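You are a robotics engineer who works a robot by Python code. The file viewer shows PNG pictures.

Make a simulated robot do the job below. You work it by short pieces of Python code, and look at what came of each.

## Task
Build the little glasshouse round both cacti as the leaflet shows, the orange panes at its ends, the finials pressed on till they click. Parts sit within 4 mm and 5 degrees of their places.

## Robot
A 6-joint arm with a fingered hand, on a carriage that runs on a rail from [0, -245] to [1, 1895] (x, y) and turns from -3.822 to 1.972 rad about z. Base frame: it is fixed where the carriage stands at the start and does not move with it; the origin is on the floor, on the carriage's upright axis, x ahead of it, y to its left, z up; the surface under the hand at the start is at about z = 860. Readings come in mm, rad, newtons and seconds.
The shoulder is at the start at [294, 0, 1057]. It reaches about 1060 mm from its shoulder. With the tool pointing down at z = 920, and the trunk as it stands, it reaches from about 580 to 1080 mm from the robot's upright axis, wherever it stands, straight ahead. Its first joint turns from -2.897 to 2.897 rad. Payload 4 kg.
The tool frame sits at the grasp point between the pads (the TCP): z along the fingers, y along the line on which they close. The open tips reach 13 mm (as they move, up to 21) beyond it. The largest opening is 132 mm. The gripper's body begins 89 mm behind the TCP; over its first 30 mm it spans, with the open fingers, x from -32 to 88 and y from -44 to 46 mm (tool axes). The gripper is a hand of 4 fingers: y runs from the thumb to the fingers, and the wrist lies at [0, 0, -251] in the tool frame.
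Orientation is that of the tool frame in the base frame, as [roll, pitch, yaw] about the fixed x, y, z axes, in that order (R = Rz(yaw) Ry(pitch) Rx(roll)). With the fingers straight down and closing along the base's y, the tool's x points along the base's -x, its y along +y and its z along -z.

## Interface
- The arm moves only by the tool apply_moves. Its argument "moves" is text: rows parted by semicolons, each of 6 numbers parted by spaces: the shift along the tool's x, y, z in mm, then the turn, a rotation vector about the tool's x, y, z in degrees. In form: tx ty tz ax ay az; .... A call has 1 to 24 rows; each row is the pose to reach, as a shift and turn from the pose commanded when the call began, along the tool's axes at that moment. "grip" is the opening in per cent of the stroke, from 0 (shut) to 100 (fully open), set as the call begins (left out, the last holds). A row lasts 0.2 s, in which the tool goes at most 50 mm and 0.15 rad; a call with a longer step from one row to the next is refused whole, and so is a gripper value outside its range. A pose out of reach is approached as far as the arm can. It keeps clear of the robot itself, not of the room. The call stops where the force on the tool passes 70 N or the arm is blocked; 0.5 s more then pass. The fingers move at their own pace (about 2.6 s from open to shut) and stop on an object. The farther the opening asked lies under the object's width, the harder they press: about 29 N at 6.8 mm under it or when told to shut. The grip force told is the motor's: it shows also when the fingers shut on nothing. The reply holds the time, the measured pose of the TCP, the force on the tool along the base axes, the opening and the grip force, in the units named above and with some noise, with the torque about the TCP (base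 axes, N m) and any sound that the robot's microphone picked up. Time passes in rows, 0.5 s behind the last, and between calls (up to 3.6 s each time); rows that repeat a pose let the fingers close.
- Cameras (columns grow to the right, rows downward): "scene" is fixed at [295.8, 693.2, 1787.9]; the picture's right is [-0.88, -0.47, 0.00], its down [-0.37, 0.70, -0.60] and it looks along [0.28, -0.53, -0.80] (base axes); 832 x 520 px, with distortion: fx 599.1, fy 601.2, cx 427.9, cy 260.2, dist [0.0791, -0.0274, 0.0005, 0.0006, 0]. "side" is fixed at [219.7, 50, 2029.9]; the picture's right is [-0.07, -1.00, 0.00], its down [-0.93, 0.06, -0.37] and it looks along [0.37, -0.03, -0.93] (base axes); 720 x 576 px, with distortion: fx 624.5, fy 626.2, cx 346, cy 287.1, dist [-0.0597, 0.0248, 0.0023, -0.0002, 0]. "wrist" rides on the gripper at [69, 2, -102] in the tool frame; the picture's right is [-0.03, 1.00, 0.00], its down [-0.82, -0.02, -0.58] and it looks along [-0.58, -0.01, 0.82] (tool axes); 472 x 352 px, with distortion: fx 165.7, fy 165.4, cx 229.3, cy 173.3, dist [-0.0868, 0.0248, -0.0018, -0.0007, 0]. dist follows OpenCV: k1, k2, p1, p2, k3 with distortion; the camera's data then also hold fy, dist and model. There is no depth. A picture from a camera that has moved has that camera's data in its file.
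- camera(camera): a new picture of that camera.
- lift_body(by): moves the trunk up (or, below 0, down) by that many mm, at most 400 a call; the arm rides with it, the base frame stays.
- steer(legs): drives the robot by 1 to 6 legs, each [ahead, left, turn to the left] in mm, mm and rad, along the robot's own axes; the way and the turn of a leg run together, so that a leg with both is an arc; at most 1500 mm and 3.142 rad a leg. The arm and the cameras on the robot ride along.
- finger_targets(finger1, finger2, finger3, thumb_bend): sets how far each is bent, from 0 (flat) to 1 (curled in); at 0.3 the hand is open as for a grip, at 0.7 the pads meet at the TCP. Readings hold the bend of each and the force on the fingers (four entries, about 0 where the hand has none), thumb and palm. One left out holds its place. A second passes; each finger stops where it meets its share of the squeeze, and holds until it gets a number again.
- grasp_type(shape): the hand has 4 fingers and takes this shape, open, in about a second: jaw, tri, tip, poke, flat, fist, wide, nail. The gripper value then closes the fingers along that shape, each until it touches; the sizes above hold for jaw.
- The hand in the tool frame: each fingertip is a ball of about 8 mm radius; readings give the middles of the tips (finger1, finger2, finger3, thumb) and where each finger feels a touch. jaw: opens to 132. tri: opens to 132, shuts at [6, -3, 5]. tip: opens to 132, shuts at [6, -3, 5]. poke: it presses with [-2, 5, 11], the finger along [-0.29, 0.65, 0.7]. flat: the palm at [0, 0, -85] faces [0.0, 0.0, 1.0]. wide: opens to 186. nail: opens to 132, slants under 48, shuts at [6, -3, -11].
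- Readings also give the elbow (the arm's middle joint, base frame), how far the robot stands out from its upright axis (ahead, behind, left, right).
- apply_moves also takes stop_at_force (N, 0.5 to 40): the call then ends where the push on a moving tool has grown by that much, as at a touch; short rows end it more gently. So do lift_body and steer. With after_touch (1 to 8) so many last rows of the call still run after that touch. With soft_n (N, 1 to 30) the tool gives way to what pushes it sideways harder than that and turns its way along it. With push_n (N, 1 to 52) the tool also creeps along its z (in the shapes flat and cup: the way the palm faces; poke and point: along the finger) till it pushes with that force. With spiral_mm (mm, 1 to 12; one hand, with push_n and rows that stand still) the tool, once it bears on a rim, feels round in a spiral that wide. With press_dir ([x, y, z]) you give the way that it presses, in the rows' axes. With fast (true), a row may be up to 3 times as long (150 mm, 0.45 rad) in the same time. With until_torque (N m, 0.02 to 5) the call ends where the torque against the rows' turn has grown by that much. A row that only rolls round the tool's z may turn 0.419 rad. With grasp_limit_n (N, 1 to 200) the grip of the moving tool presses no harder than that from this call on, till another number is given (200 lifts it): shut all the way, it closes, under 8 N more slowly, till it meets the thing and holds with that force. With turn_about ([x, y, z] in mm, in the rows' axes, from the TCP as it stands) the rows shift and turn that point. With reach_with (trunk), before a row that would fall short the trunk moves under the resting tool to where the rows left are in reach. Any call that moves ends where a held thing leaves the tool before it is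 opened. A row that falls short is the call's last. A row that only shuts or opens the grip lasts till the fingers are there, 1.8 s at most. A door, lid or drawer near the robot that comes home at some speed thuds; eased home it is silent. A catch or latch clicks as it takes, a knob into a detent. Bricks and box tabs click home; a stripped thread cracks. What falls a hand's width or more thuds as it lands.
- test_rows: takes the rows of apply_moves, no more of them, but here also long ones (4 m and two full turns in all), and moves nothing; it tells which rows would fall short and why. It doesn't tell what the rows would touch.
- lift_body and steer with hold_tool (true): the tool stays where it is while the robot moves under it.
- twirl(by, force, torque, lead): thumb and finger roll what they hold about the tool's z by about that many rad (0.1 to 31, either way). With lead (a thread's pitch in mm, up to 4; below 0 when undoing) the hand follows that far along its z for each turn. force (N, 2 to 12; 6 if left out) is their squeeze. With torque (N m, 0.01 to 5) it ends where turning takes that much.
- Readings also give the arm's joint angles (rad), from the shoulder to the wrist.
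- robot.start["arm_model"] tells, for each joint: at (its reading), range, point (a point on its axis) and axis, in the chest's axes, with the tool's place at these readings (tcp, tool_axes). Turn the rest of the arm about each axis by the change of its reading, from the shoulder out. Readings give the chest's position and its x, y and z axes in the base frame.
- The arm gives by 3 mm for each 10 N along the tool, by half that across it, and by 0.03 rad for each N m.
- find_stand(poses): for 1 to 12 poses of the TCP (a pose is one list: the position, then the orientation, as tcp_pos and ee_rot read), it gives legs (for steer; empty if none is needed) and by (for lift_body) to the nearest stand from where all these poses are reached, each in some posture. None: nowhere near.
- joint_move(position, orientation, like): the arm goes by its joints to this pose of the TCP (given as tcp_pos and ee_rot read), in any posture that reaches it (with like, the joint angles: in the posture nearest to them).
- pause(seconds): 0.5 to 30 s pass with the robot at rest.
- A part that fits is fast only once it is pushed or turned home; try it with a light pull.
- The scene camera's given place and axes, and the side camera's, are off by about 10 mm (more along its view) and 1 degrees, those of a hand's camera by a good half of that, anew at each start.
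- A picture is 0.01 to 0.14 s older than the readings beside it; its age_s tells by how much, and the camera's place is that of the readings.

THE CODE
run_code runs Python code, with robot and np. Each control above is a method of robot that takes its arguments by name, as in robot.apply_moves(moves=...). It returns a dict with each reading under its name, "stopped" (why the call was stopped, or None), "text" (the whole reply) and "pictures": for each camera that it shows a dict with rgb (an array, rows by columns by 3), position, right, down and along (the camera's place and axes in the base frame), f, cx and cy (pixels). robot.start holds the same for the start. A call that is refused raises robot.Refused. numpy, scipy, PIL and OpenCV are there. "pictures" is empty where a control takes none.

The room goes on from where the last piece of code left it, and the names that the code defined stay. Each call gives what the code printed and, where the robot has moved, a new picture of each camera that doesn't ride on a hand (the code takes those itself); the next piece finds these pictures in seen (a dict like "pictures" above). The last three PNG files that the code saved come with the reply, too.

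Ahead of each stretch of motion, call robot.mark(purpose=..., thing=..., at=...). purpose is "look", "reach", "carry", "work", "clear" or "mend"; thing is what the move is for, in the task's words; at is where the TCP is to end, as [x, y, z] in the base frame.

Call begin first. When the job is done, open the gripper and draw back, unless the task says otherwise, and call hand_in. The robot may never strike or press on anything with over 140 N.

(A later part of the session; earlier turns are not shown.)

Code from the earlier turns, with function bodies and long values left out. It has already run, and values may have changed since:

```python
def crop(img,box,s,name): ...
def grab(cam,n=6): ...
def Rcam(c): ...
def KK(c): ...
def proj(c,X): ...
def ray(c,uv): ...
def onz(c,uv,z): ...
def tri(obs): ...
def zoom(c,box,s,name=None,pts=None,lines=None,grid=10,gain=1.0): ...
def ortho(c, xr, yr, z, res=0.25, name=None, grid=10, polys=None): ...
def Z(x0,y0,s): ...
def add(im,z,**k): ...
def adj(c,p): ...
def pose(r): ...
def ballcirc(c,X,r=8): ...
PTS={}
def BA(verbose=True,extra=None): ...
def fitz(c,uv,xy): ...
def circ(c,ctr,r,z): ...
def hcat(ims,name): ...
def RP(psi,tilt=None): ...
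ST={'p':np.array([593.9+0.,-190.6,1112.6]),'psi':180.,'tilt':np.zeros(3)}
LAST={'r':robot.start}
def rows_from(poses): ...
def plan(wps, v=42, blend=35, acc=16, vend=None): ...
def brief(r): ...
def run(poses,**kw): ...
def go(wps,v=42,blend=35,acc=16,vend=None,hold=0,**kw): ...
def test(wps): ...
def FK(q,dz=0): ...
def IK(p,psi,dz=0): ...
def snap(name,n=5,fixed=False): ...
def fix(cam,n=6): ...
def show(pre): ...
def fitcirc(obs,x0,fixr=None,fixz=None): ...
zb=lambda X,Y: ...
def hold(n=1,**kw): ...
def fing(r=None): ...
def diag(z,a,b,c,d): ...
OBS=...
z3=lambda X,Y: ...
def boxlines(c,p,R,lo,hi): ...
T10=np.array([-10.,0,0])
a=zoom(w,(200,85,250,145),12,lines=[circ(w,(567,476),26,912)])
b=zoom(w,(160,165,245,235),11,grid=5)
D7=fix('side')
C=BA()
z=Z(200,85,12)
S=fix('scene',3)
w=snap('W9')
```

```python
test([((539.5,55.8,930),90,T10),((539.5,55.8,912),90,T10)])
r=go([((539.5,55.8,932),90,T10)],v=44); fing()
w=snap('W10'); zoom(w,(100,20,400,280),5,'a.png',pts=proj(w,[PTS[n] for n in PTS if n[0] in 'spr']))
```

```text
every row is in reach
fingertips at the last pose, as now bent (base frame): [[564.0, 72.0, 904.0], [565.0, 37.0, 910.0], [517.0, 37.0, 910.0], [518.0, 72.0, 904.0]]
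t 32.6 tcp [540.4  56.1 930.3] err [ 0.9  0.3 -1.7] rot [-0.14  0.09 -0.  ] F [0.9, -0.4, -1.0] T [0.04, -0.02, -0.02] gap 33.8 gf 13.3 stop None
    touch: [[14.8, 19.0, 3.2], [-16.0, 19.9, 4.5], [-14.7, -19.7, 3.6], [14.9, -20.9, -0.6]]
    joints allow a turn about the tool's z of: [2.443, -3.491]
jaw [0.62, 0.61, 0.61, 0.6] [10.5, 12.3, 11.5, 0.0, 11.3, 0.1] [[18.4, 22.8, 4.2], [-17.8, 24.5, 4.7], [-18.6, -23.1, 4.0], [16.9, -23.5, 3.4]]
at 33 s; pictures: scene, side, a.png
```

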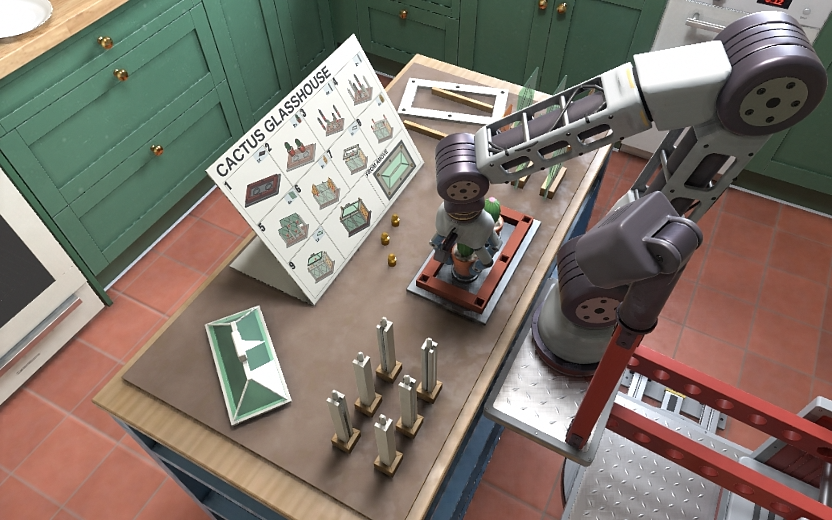

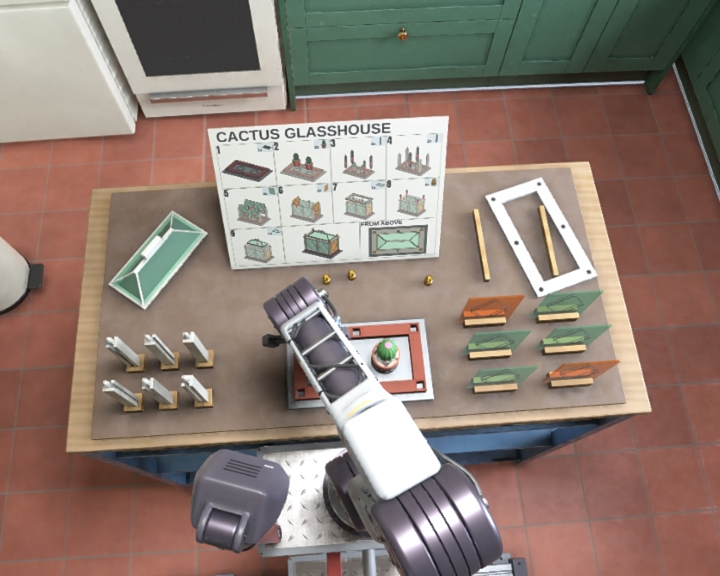

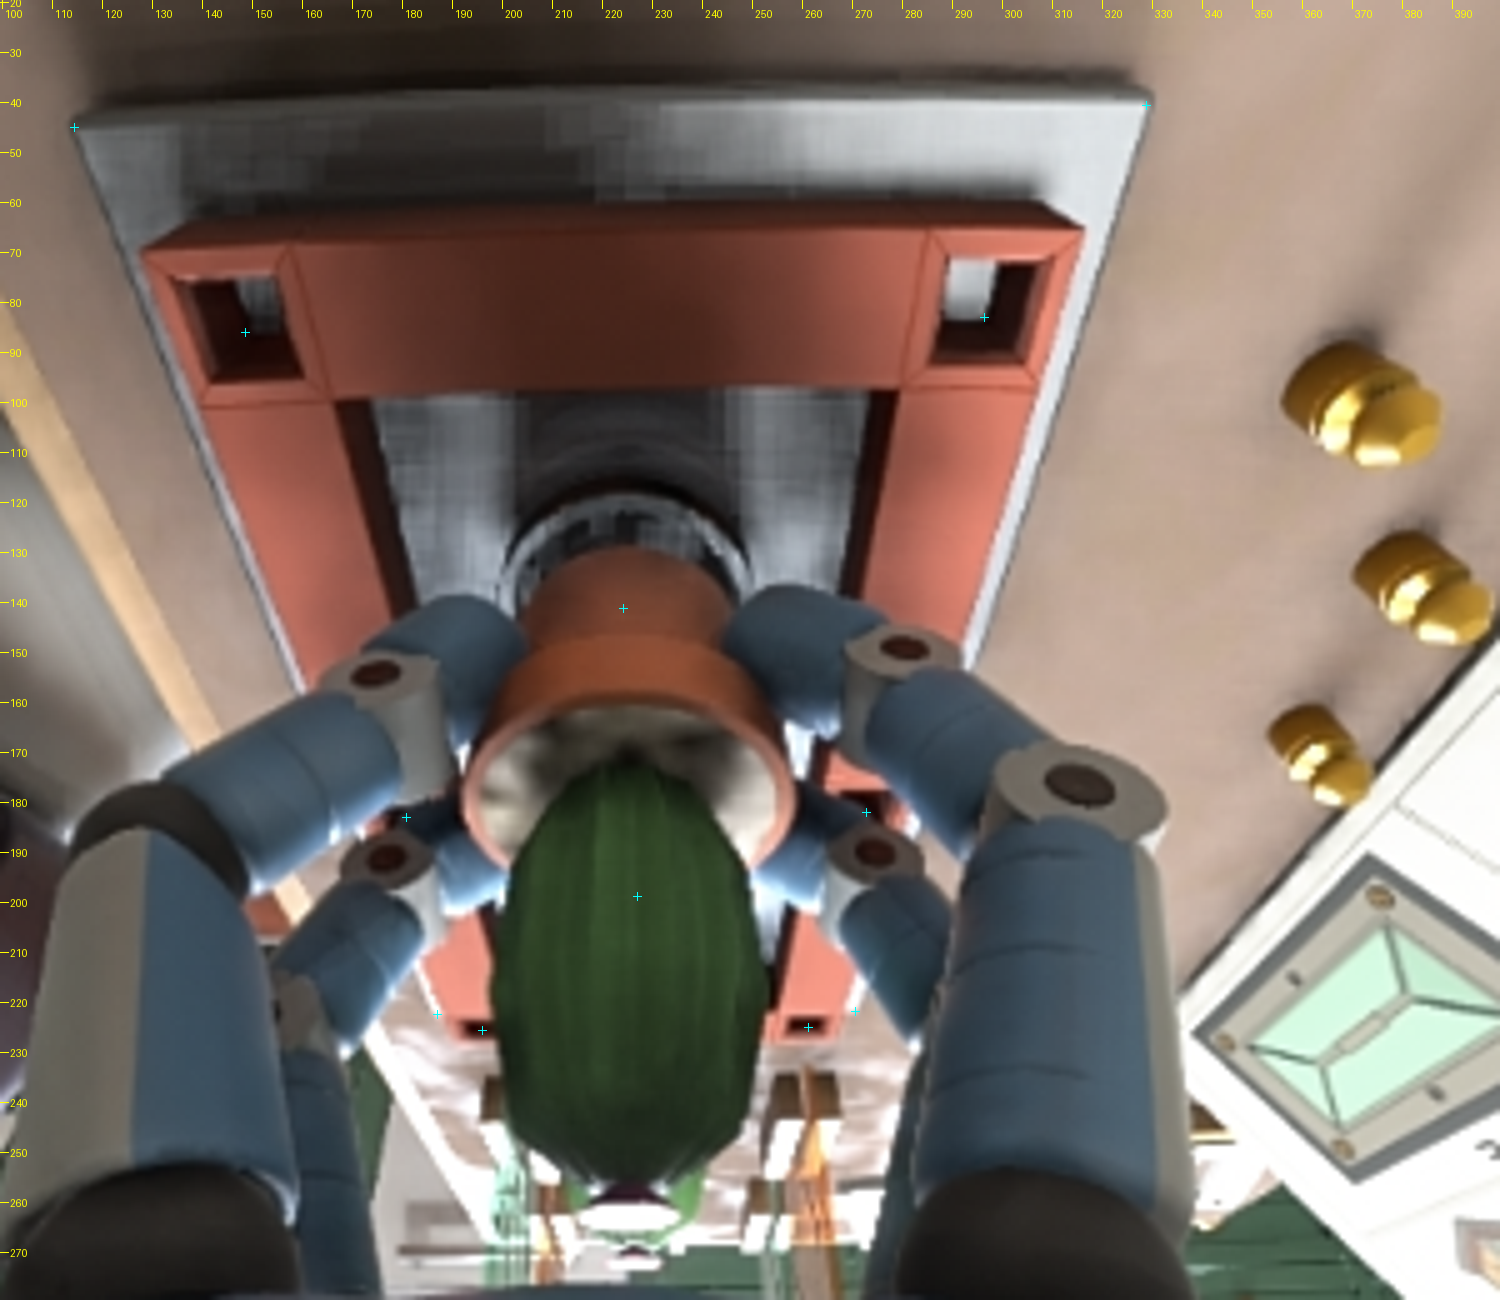

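```python
z=Z(100,20,5)
add('W10',z,oNL=(140,253),iNL=(332,400),oFL=(1084,227),iFL=(898,390),pFL=(1151,101),sFR=(808,1026))
OBS+=[('W10','sNL',diag(z,(140,253),(291,246),(332,400),(201,408))),('W10','sFL',diag(z,(930,230),(1084,227),(1036,389),(898,390)))]
z=Z(100,40,5)
add('W9',z,oNL=(1052,179),iNL=(901,318),pNL=(1096,92))
OBS+=[('W9','sNL',diag(z,(919,180),(1052,179),(1022,319),(901,318))),('W9','sNM',diag(z,(252,200),(385,194),(404,324),(284,330)))]
C=BA(); show(['s']); show('ABCDEF')
r=go([((539.2,55.2,922),90,T10),((539.2,55.2,910),90,T10)],v=5,blend=5,stop_at_force=3); fing()
w=snap('W11'); zoom(w,(140,90,320,280),5,'a.png',grid=20)
```

```text
scene [13.8  2.8 16.5] [-0.71  0.04  0.01]
side [-7.6 -3.5 11.1] [-0.57 -0.34  0.23]
wrist [  3.3  -2.8 -12.6] [ 0.33 -0.19  0.37]
tipd [1.27147843 0.46022029] cost 125.92883552973518
S0 rms 0.23 [] 
D0 rms 0.26 [('kAnr', array([-1.1, -0.2]))] 
W0 rms 0.23 [] [-0.   0.6 -0. ]
W1 rms 0.23 [] [-0. -0. -0.]
W2 rms 0.19 [] [-0.1  0.   0. ]
W5 rms 0.19 [] [ 0.  -0.4 -0.1]
W7 rms 0.22 [] [ 0.1  0.  -0. ]
W9 rms 0.22 [] [ 0.  -0.1  0. ]
W10 rms 0.15 [] [ 0.  -0.   0.1]
sFL [595.  115.  895.9] | sFM [595.6   5.2 895.7] | sFR [ 595.3 -104.2  895.7] | sNL [485.7 114.7 895.8] | sNM [485.7   5.1 895.8] | sNR [ 486.  -104.3  895.8] | 
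Anl [ 555.8  433.3 1015.7] | Anr [ 555.8  415.  1015.6] | Bnl [ 555.8  368.9 1015.8] | Bnr [ 555.8  350.5 1015.7] | Cfl [ 574.3  303.9 1015.7] | Cnl [ 556.2  303.9 1015.6] | Cnr [ 556.   285.5 1015.6] | Dnl [ 480.9  433.4 1015.9] | Dnr [ 481.2  415.3 1015.6] | Enl [ 481.1  368.6 1015.8] | Enr [ 481.1  350.9 1015.6] | Ffl [ 499.5  303.6 1015.5] | Fnl [ 481.5  304.  1015.8] | Fnr [ 481.4  285.8 1015.6] | Afl [ 574.1  433.1 1015.7] | Dfl [ 499.5  433.  1015.8] | Efl [ 499.4  368.  1015.7] | Efr [ 498.8  350.9 1015.8] | Ffr [ 499.3  286.3 1015.8] | Cfr [ 574.3  285.7 1015.8] | Bfl [ 574.7  368.4 1015.6] | 
t 34.2 tcp [541.4  55.1 913.1] err [ 2.2 -0.1  3.1] rot [-0.14  0.09  0.05] F [0.8, 0.1, -1.2] T [-0.03, -0.01, -0.03] gap 34.4 gf 13.2 stop stopped in row 5: the force on the tool changed by as much as was asked; the commanded pose now lies on the row's line, as far along as the tool got
    touch: [[15.5, 18.8, 4.3], [-15.7, 20.1, 4.1], [-15.2, -20.5, 3.9], [14.7, -19.8, 0.1]]
    joints allow a turn about the tool's z of: [2.443, -3.491]
    stopped in row 5: the force on the tool changed by as much as was asked; the commanded pose now lies on the row's line, as far along as the tool got
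jaw [0.62, 0.61, 0.61, 0.6] [11.1, 12.1, 12.1, 0.0, 11.0, 0.0] [[17.9, 21.8, 4.1], [-17.8, 24.5, 4.7], [-18.6, -23.1, 4.0], [16.9, -23.5, 3.4]]
at 34 s; pictures: scene, side, a.png
```

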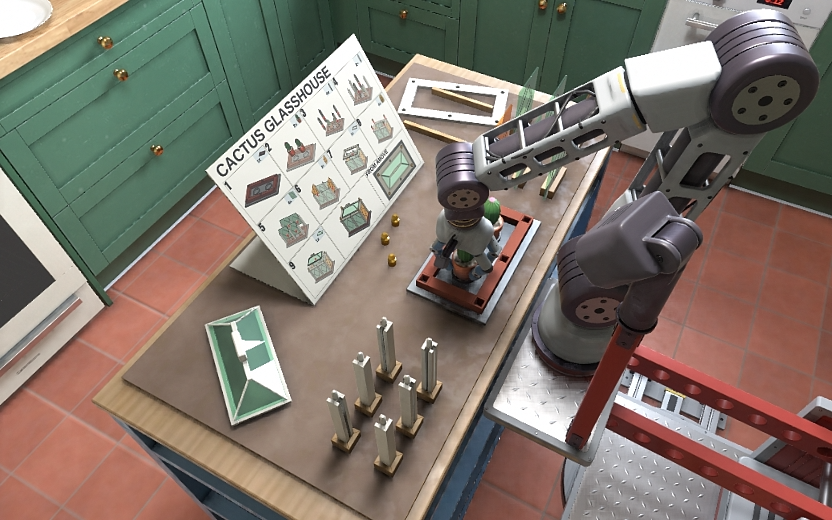

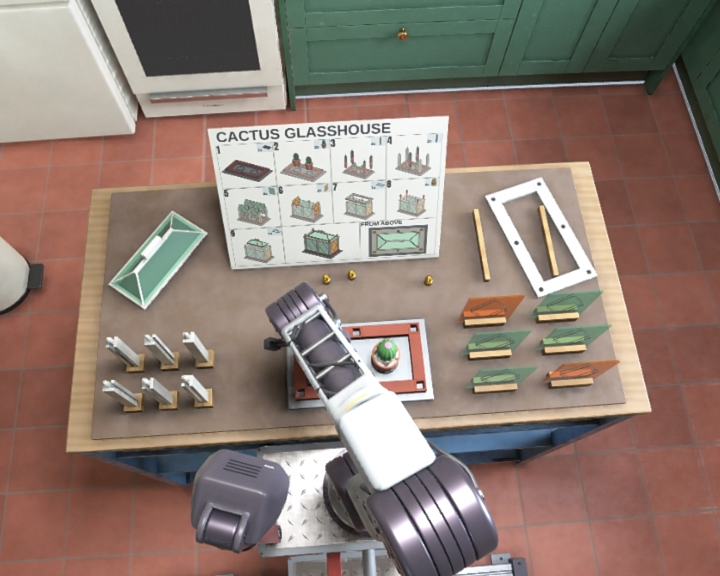

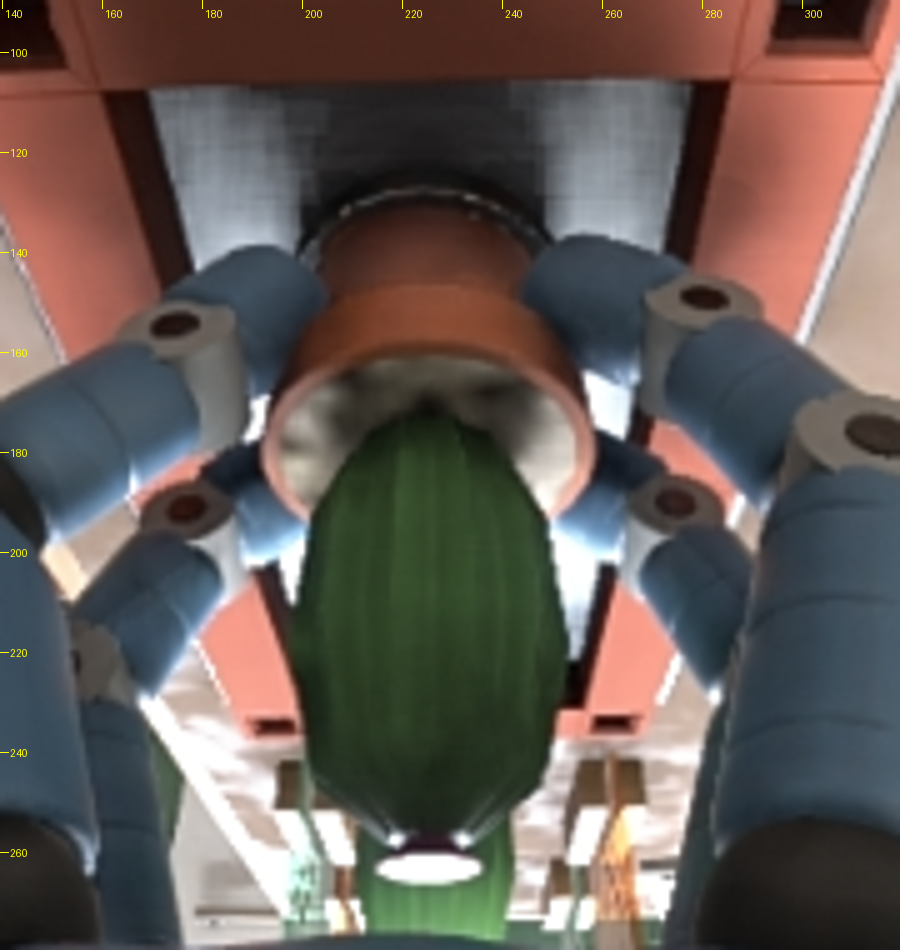

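```python
ST['p'][2]=914.6
robot.mark(purpose='clear',thing='second cactus',at=[535,90,1085])
r=hold(1,grip=44)
Z0=np.zeros(3)
r=go([((539.2,58,1010),90,(-7,0,0)),((525,130,1085),90,Z0)],v=42,blend=40)
robot.mark(purpose='reach',thing='corner post',at=[490,289,1000])
r=robot.grasp_type(shape='tip'); LAST['r']=r; fing()
r=go([((490,289,1075),90,Z0)],grip=34); fing()
w=snap('W12'); zoom(w,(0,0,472,352),3,'a.png',grid=20,pts=proj(w,[PTS[n] for n in PTS if n[0] in 'ABCDEFspkb']))
```

```text
t 35.8 tcp [541.4  55.1 913.1] err [ 2.2 -0.1 -1.5] rot [-0.14  0.09  0.05] F [-0.5, -0.3, 0.2] T [-0.04, -0.02, 0.03] gap 58.5 gf 0.1 stop None
    mean force: [-0.08, 0.27, -0.25]
    joints allow a turn about the tool's z of: [2.443, -3.491]
t 37.6 tcp [ 524.8  130.  1085.1] err [-0.2  0.   0.1] rot [-0.06 -0.38  0.13] F [-0.1, 0.3, -0.5] T [0.02, -0.01, 0.02] gap 58.1 gf 0.1 stop None
    joints allow a turn about the tool's z of: [2.443, -3.491]
tip [0.3, 0.3, 0.3, 0.32] [0.0, 0.0, 0.0, 0.1, 0.0, 0.1] [[18.1, 72.5, 4.7], [-18.1, 72.5, 6.4], [-18.4, -73.5, 5.6], [18.2, -72.4, 6.3]]
t 40.5 tcp [ 491.   288.4 1073.9] err [ 1.  -0.6 -1.1] rot [-0.06 -0.15  0.13] F [0.3, -0.1, -0.8] T [-0.01, 0.0, 0.03] gap 47.9 gf 0.0 stop None
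    joints allow a turn about the tool's z of: [1.92, -4.014]
tip [0.57, 0.57, 0.56, 0.55] [0.0, 0.1, 0.0, 0.0, 0.0, 0.1] [[18.2, 30.5, 4.8], [-17.4, 30.0, 5.6], [-18.5, -29.8, 4.7], [17.8, -32.7, 5.4]]
at 41 s; pictures: scene, side, a.png
```

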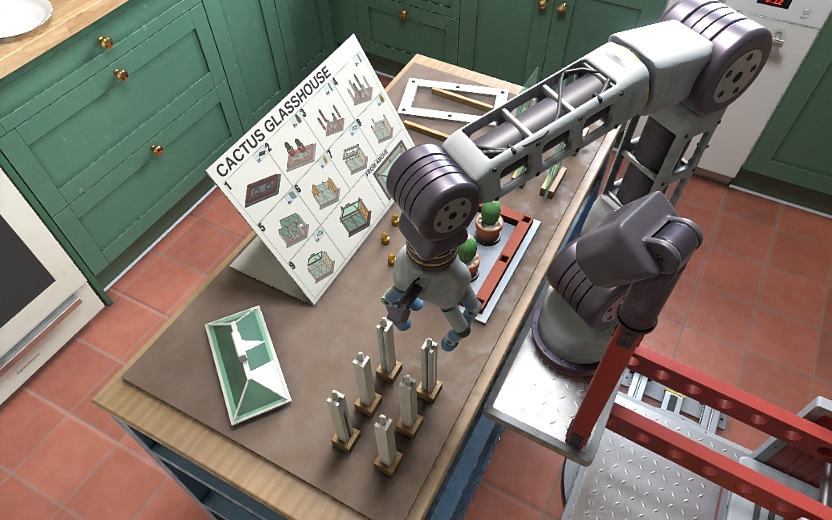

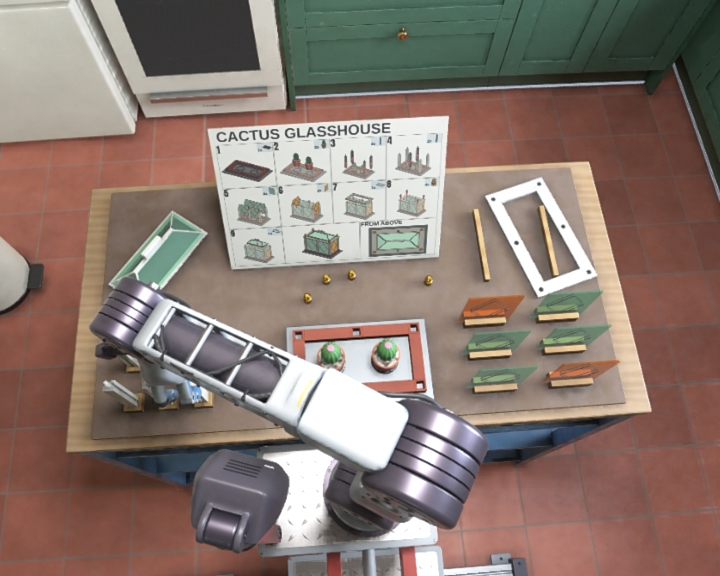

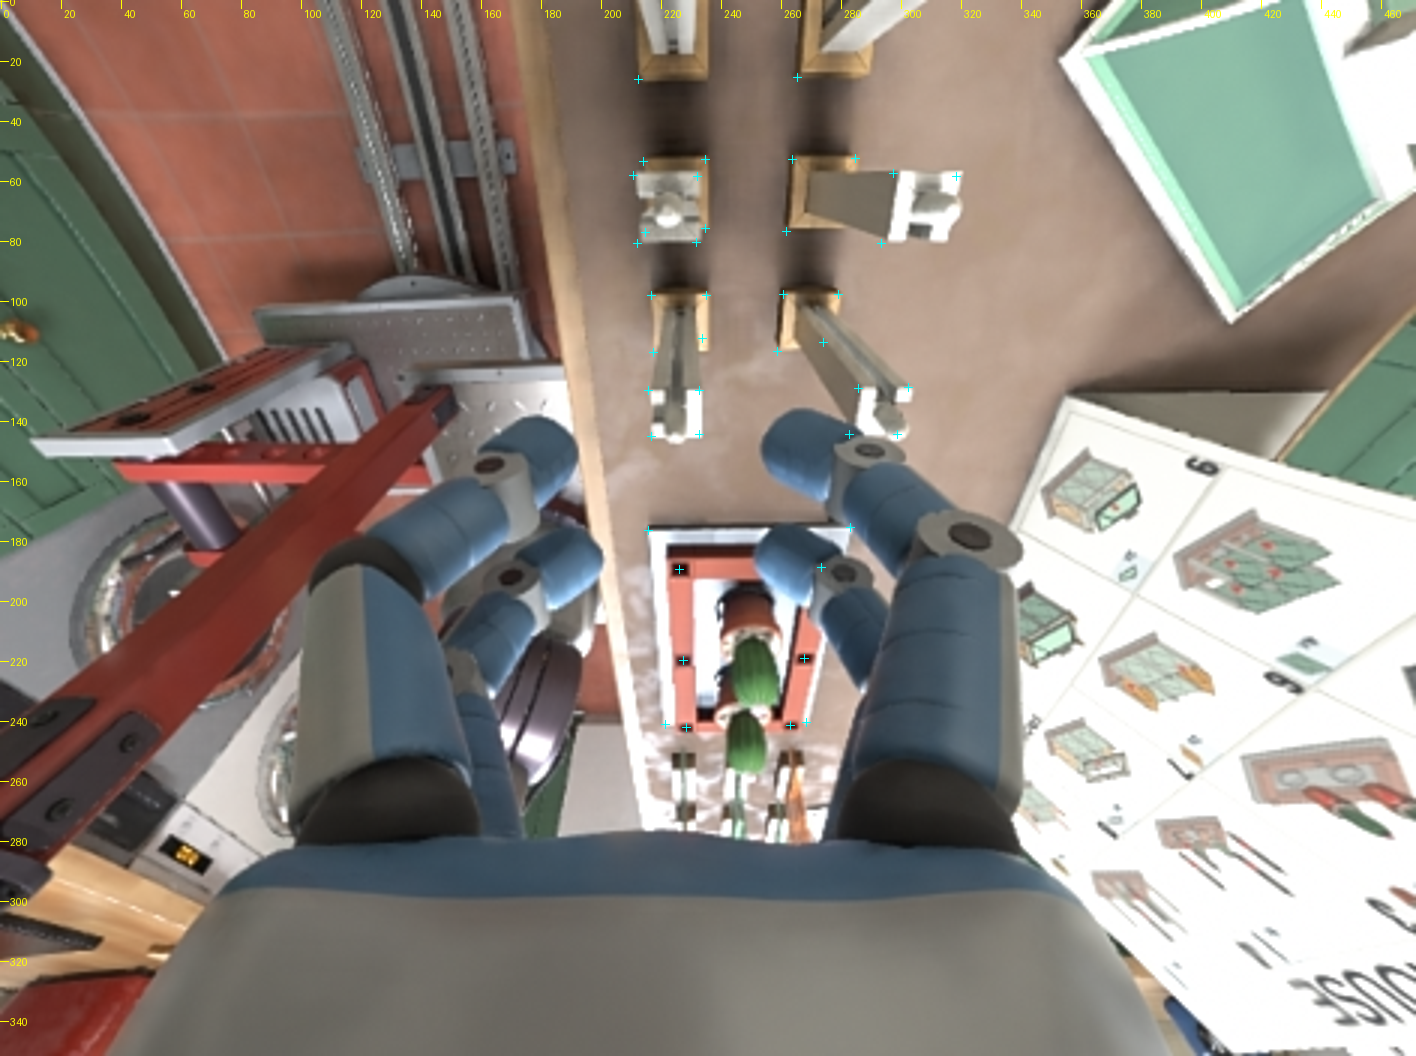

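```python
w=C['W12']
zoom(w,(200,45,330,155),11,'a.png',grid=5)
zoom(w,(205,165,290,250),10,'b.png',grid=5)
```

```text
at 41 s; pictures: a.png, b.png
```

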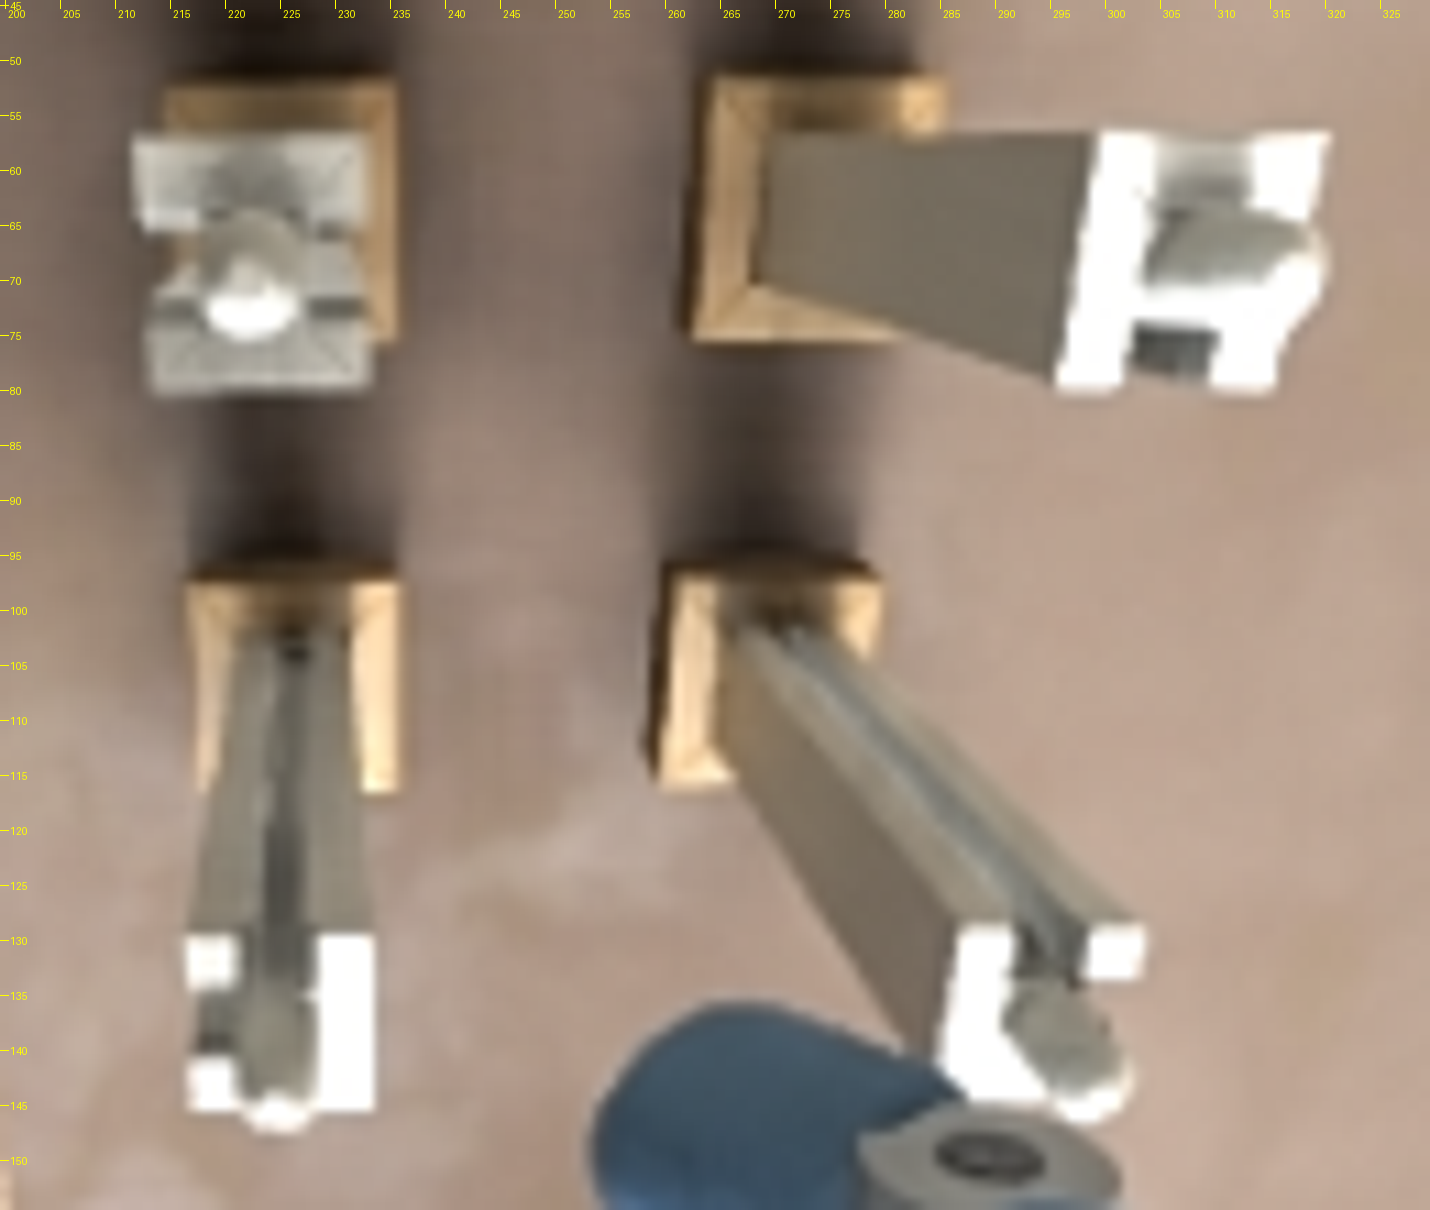

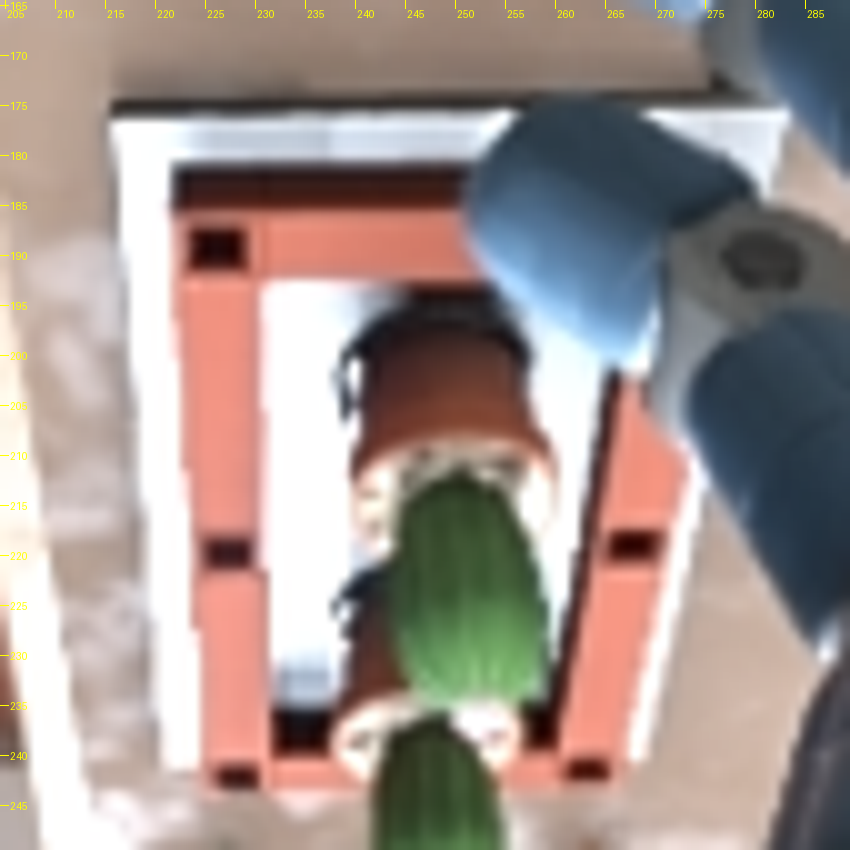

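```python
z=Z(200,45,11)
add('W12',z,Enl=(132,135),Efl=(370,133),Enr=(149,394),Efr=(374,390),Bnl=(1098,131),Bfl=(1333,131),Bnr=(1055,394),Bfr=(1275,394),Fnl=(185,934),Ffl=(375,933),Fnr=(189,1110),Ffr=(376,1110),Cnl=(958,926),Cfl=(1148,925),kEnl=(165,86),kEfl=(398,82),kBnl=(713,77),kBfl=(948,77),kBnr=(691,343),kFnl=(186,583),kFfl=(401,581),kCnl=(676,578),kCfl=(885,576),kCnr=(658,790))
add('W12',Z(205,165,10),sNL=(217,248),sNM=(228,553),sNR=(237,776),sFM=(632,546),sFR=(587,769),pNL=(111,119))
C=BA(); show(['s']); show('ABCDEF'); show('k')
def ctr(a):
    off={'nl':(9,-9),'nr':(9,9),'fl':(-9,-9),'fr':(-9,9)}
    return np.mean([PTS[a+k][:2]+off[k] for k in off if a+k in PTS],0)
for a in 'ABCDEF': print(a,ctr(a).round(1))
```

```text
scene [13.1  0.9 14.6] [-0.64  0.01 -0.01]
side [-6.2 -5.2  9.6] [-0.52 -0.26  0.19]
wrist [  3.1  -2.2 -13.2] [ 0.35 -0.23  0.34]
tipd [ 1.16011734 -0.71315552] cost 142.8416131232046
S0 rms 0.24 [] 
D0 rms 0.26 [('kAnr', array([-1.1, -0.2]))] 
W0 rms 0.24 [] [-0.1  0.6 -0. ]
W1 rms 0.26 [] [-0.1  0.1 -0.2]
W2 rms 0.19 [] [-0.1  0.2 -0.1]
W5 rms 0.19 [] [ 0.1 -0.5 -0.2]
W7 rms 0.22 [] [ 0.3  0.1 -0.1]
W9 rms 0.21 [] [ 0.1 -0.1 -0. ]
W10 rms 0.15 [] [ 0.2 -0.1 -0. ]
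W12 rms 0.17 [] [-0.4 -0.3  0.9]
sFL [595.2 115.2 896.8] | sFM [595.7   5.2 896.6] | sFR [ 595.5 -104.2  896.7] | sNL [485.8 114.9 896.7] | sNM [485.8   5.2 896.8] | sNR [ 486.1 -104.2  896.7] | 
Anl [ 556.2  433.7 1017.1] | Anr [ 556.2  415.3 1017. ] | Bnl [ 556.3  369.1 1017.1] | Bnr [ 556.4  350.5 1017.1] | Cfl [ 574.8  304.2 1017.1] | Cnl [ 556.5  304.  1016.9] | Cnr [ 556.3  285.5 1016.9] | Dnl [ 481.3  433.8 1017.2] | Dnr [ 481.6  415.5 1016.9] | Enl [ 481.4  369.  1017.1] | Enr [ 481.5  350.9 1016.9] | Ffl [ 499.9  303.7 1016.8] | Fnl [ 481.8  304.2 1017.1] | Fnr [ 481.6  285.8 1016.9] | Afl [ 574.5  433.4 1017. ] | Dfl [ 499.8  433.3 1017.1] | Efl [ 499.8  368.6 1017. ] | Efr [ 499.5  350.8 1017.3] | Ffr [ 499.8  285.9 1017.4] | Cfr [ 574.6  285.7 1017.1] | Bfl [ 575.2  369.2 1017.1] | 
kAnl [549.9 440.9 886.5] | kAnr [549.3 408.3 886.2] | kBnl [549.5 376.  886.5] | kBnr [549.2 343.3 886.3] | kCnl [549.8 310.9 886.4] | kCnr [549.3 278.1 886.3] | kDnl [474.8 440.7 886.5] | kDnr [474.5 408.5 886.3] | kEnl [474.9 375.9 886.5] | kEnr [473.9 343.5 886.3] | kFnl [474.8 311.2 886.5] | kFnr [474.6 278.7 886.2] | kBfl [581.4 376.2 886.4] | kCfl [581.7 311.1 886.4] | kDfl [506.2 441.  886.5] | kEfl [506.3 376.  886.4] | kFfl [506.7 310.9 886.5] | 
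A [565.3 424.5]
B [565.6 359.9]
C [565.6 294.9]
D [490.6 424.5]
E [490.6 359.8]
F [490.8 294.9]
at 41 s; pictures: none, as the robot has not moved
```

```python
robot.mark(purpose='reach',thing='corner post',at=[490.8,276.9,1001])
r=go([((489.9,277.5,1050),90),((489.9,277.5,1002),90)],v=25,blend=12,vend=8)
w=snap('W13'); zoom(w,(140,60,320,280),5,'a.png',pts=proj(w,[PTS[n] for n in PTS if n[0] in 'ABCDEF']))
```

```text
t 42.2 tcp [ 490.9  276.6 1000.4] err [ 1.  -0.9 -1.6] rot [ 0.11 -0.09  0.13] F [0.1, -0.6, 0.4] T [0.02, -0.03, -0.01] gap 43.9 gf 0.1 stop None
    joints allow a turn about the tool's z of: [1.92, -4.014]
at 42 s; pictures: scene, side, a.png
```

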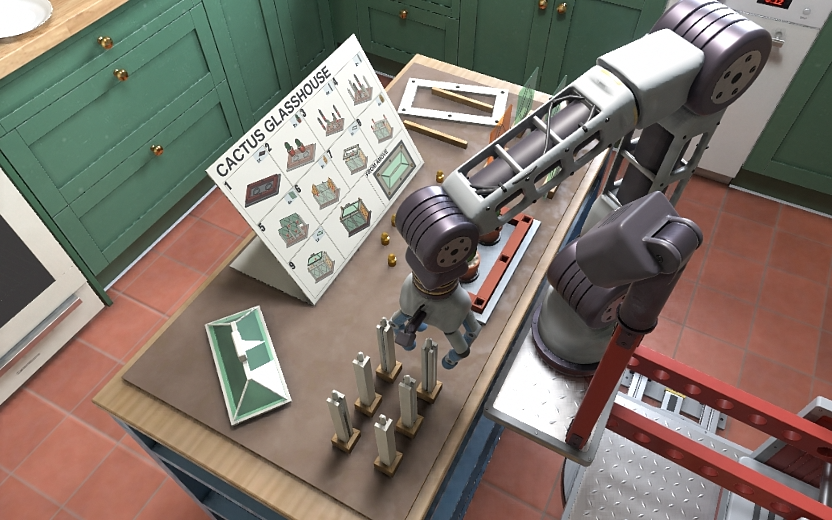

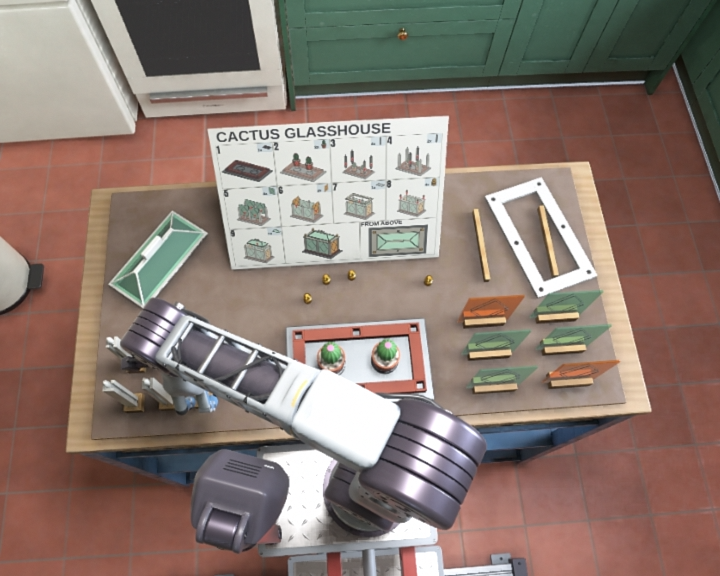

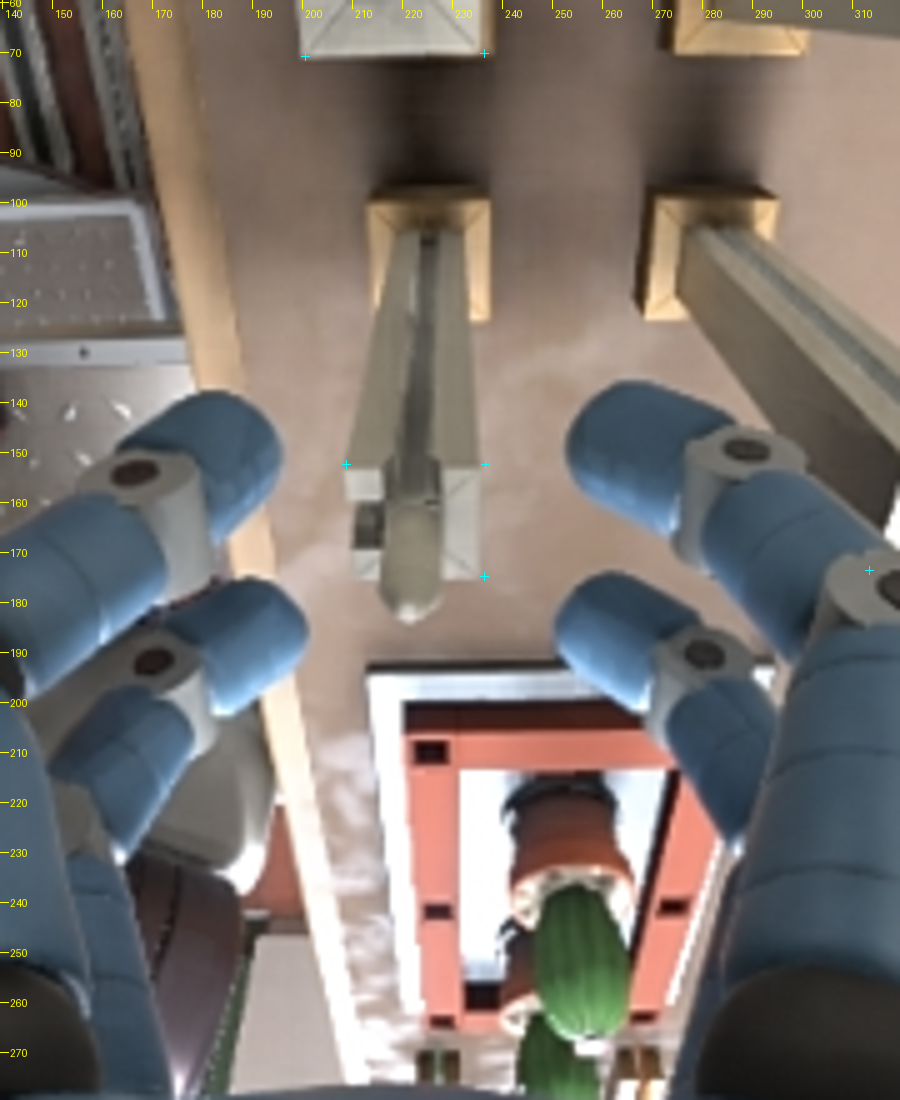

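```python
r=hold(2,grip=0,grasp_limit_n=20); fing()
w=snap('W14'); hcat([zoom(C['W13'],(180,85,270,200),8),zoom(w,(180,85,270,200),8)],'a.png')
```

```text
t 44.1 tcp [ 490.9  276.6 1000.2] err [ 1.  -0.9 -1.8] rot [ 0.11 -0.09  0.13] F [0.0, 0.8, 0.1] T [-0.02, 0.01, 0.02] gap 12.5 gf 0.0 stop None
    mean force: [-0.13, 0.08, -0.04]
    joints allow a turn about the tool's z of: [1.92, -4.014]
tip [0.64, 0.68, 0.7, 0.65] [0.0, 0.1, 0.1, 0.1, 0.2, 0.0] [[18.1, 18.8, 4.9], [-17.8, 10.2, 5.5], [-17.9, -8.1, 5.0], [17.9, -15.2, 4.9]]
at 44 s; pictures: scene, side, a.png
```

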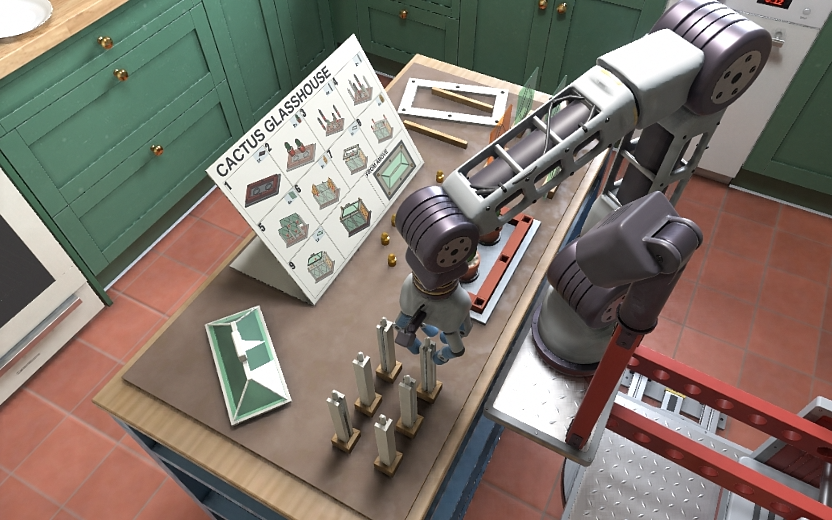

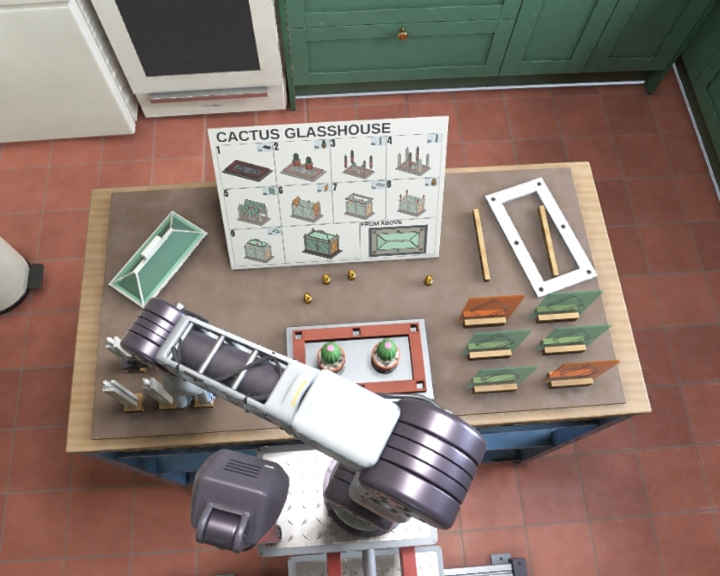

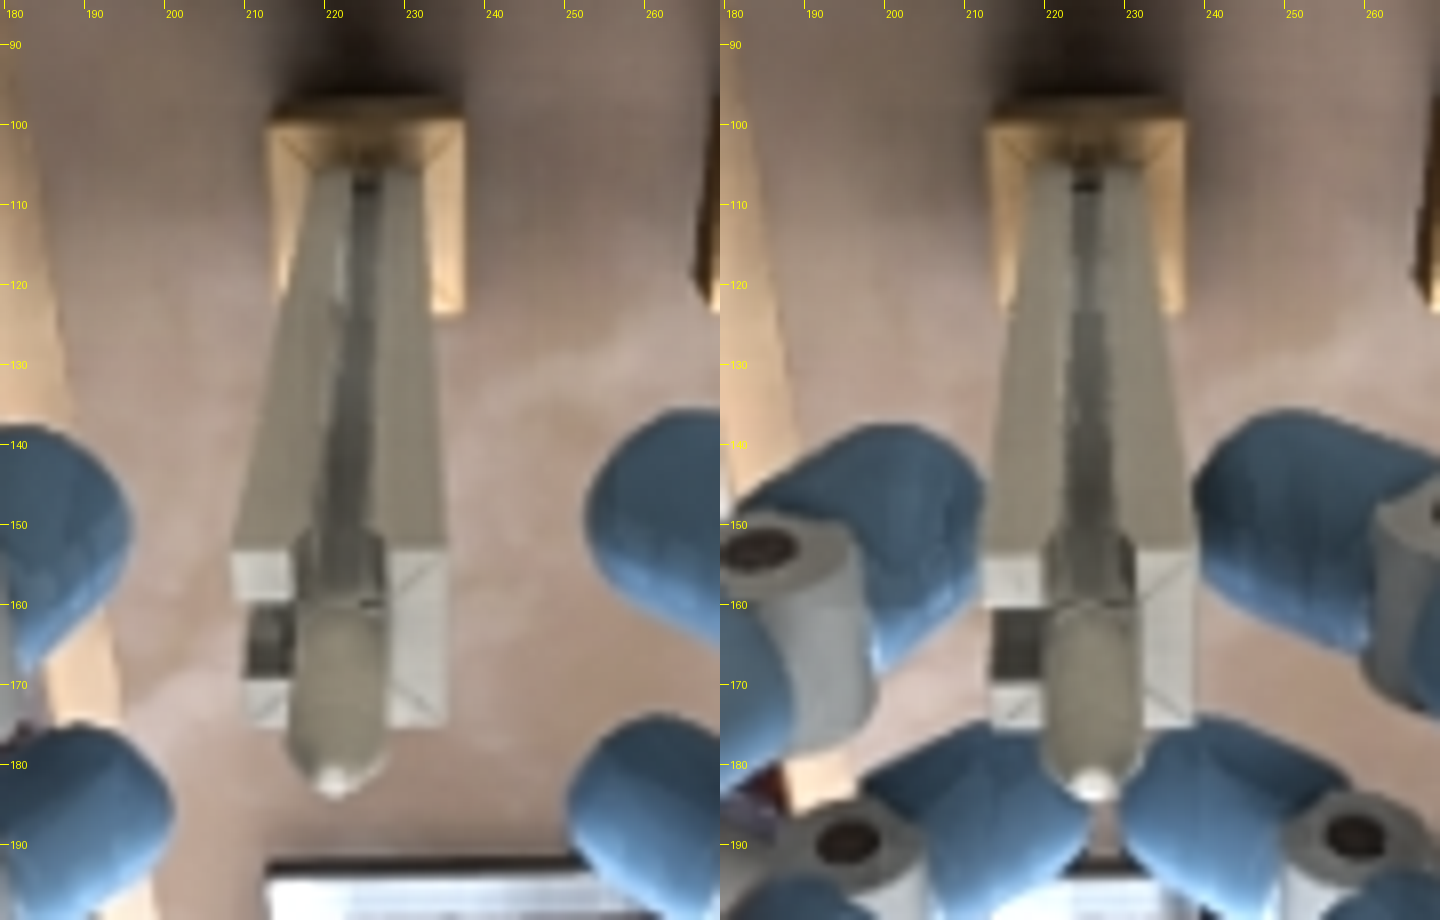

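```python
r=hold(2); fing()
w=snap('W15'); hcat([zoom(C['W14'],(180,85,270,200),8),zoom(w,(180,85,270,200),8)],'a.png')
```

```text
t 45.0 tcp [ 490.9  276.6 1000.3] err [ 1.  -0.9 -1.7] rot [ 0.11 -0.09  0.13] F [-0.2, -0.3, -0.5] T [-0.01, 0.02, 0.02] gap 8.7 gf 20.5 stop None
    mean force: [-0.18, -0.18, 0.28]
    touch: [[17.5, 8.5, 3.6], -, -, [18.1, -6.2, 3.7]]
    joints allow a turn about the tool's z of: [1.92, -4.014]
tip [0.66, 0.71, 0.71, 0.66] [0.8, 0.0, 0.0, 0.0, 1.7, 0.1] [[17.8, 15.1, 4.4], [-18.0, 6.3, 5.2], [-17.6, -4.0, 5.1], [18.5, -13.4, 4.1]]
at 45 s; pictures: scene, side, a.png
```

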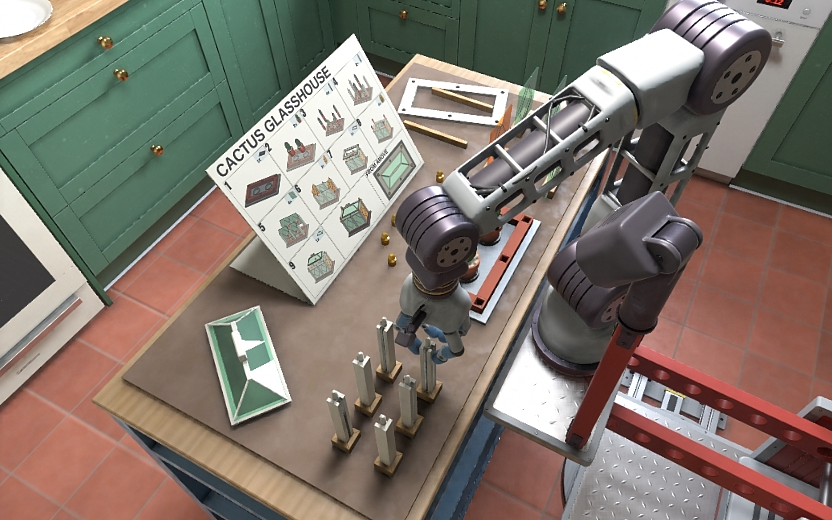

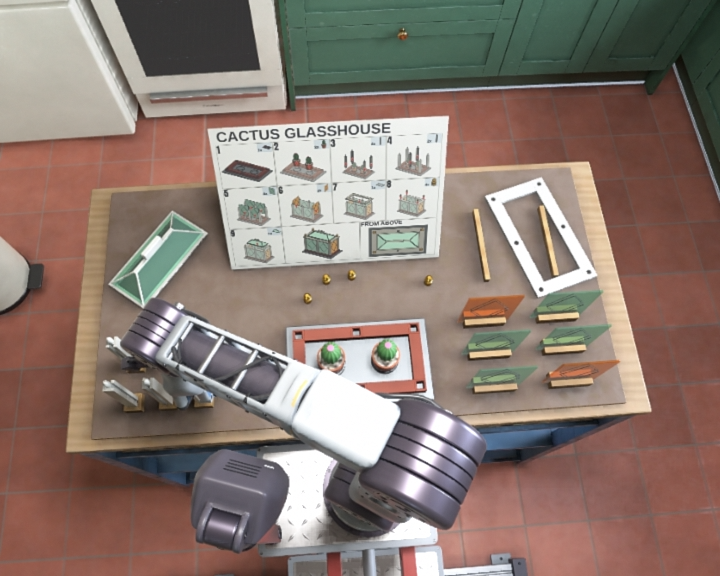

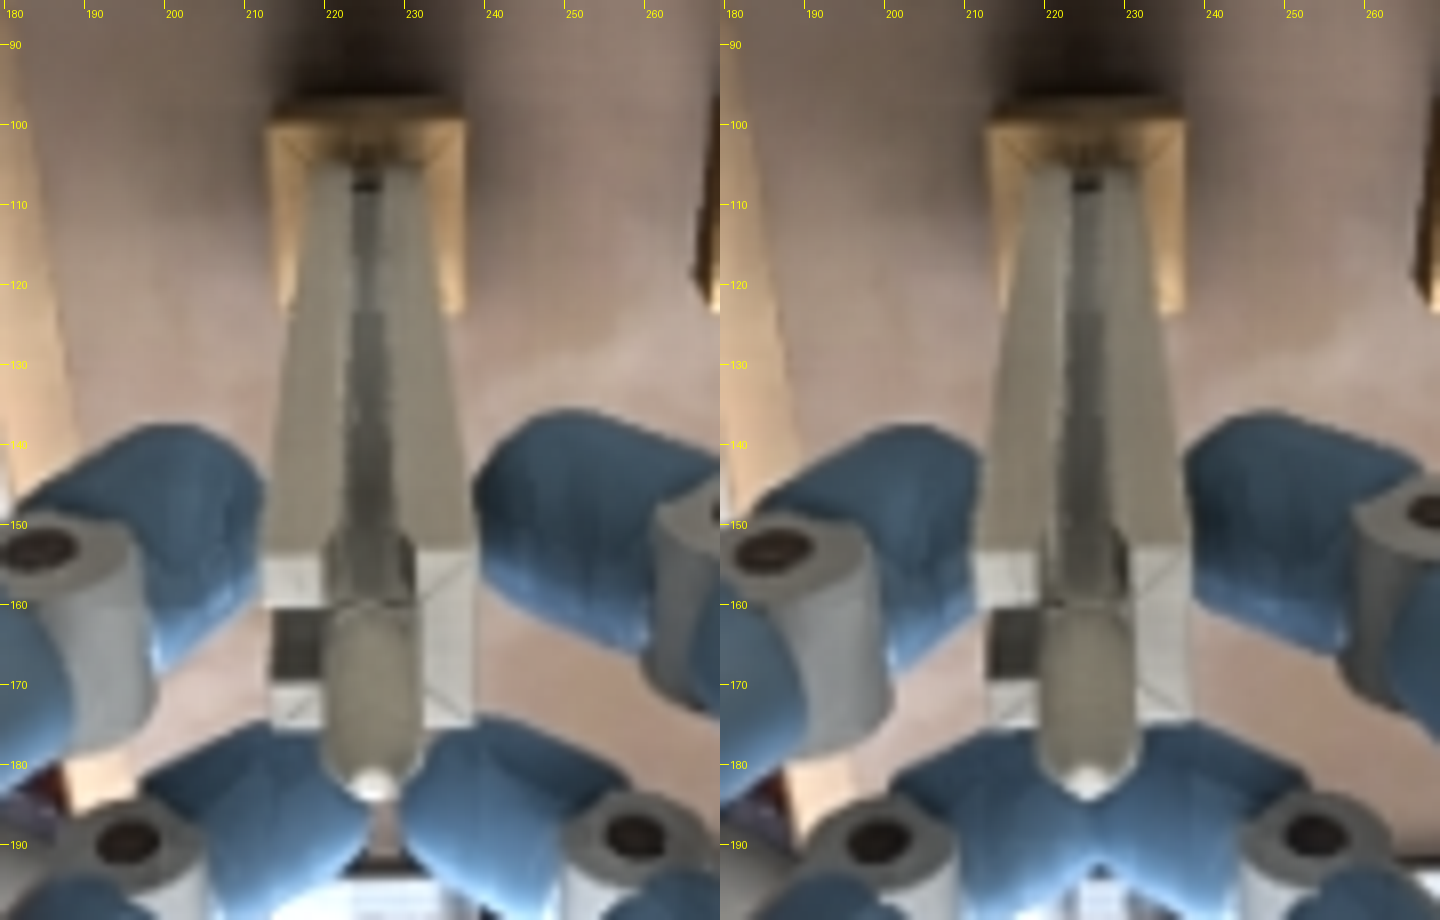

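```python
r=robot.pause(seconds=0.5); LAST['r']=r; brief(r); fing()
```

```text
t 45.5 tcp [ 490.9  276.6 1000.2] err [ 1.  -0.9 -1.8] rot [ 0.11 -0.09  0.13] F [-0.3, 0.3, -0.7] T [-0.01, 0.0, 0.04] gap 8.7 gf 19.9 stop None
    mean force: [0.03, -0.03, 0.44]
    touch: [[18.3, 7.0, 3.5], -, -, [18.3, -8.6, 2.8]]
tip [0.68, 0.71, 0.72, 0.66] [15.7, 0.0, 0.1, 0.1, 19.9, 0.0] [[18.4, 11.7, 2.7], [-18.0, 6.3, 5.2], [-17.6, -4.0, 5.1], [18.3, -11.5, 3.3]]
at 46 s; pictures: scene, side
```

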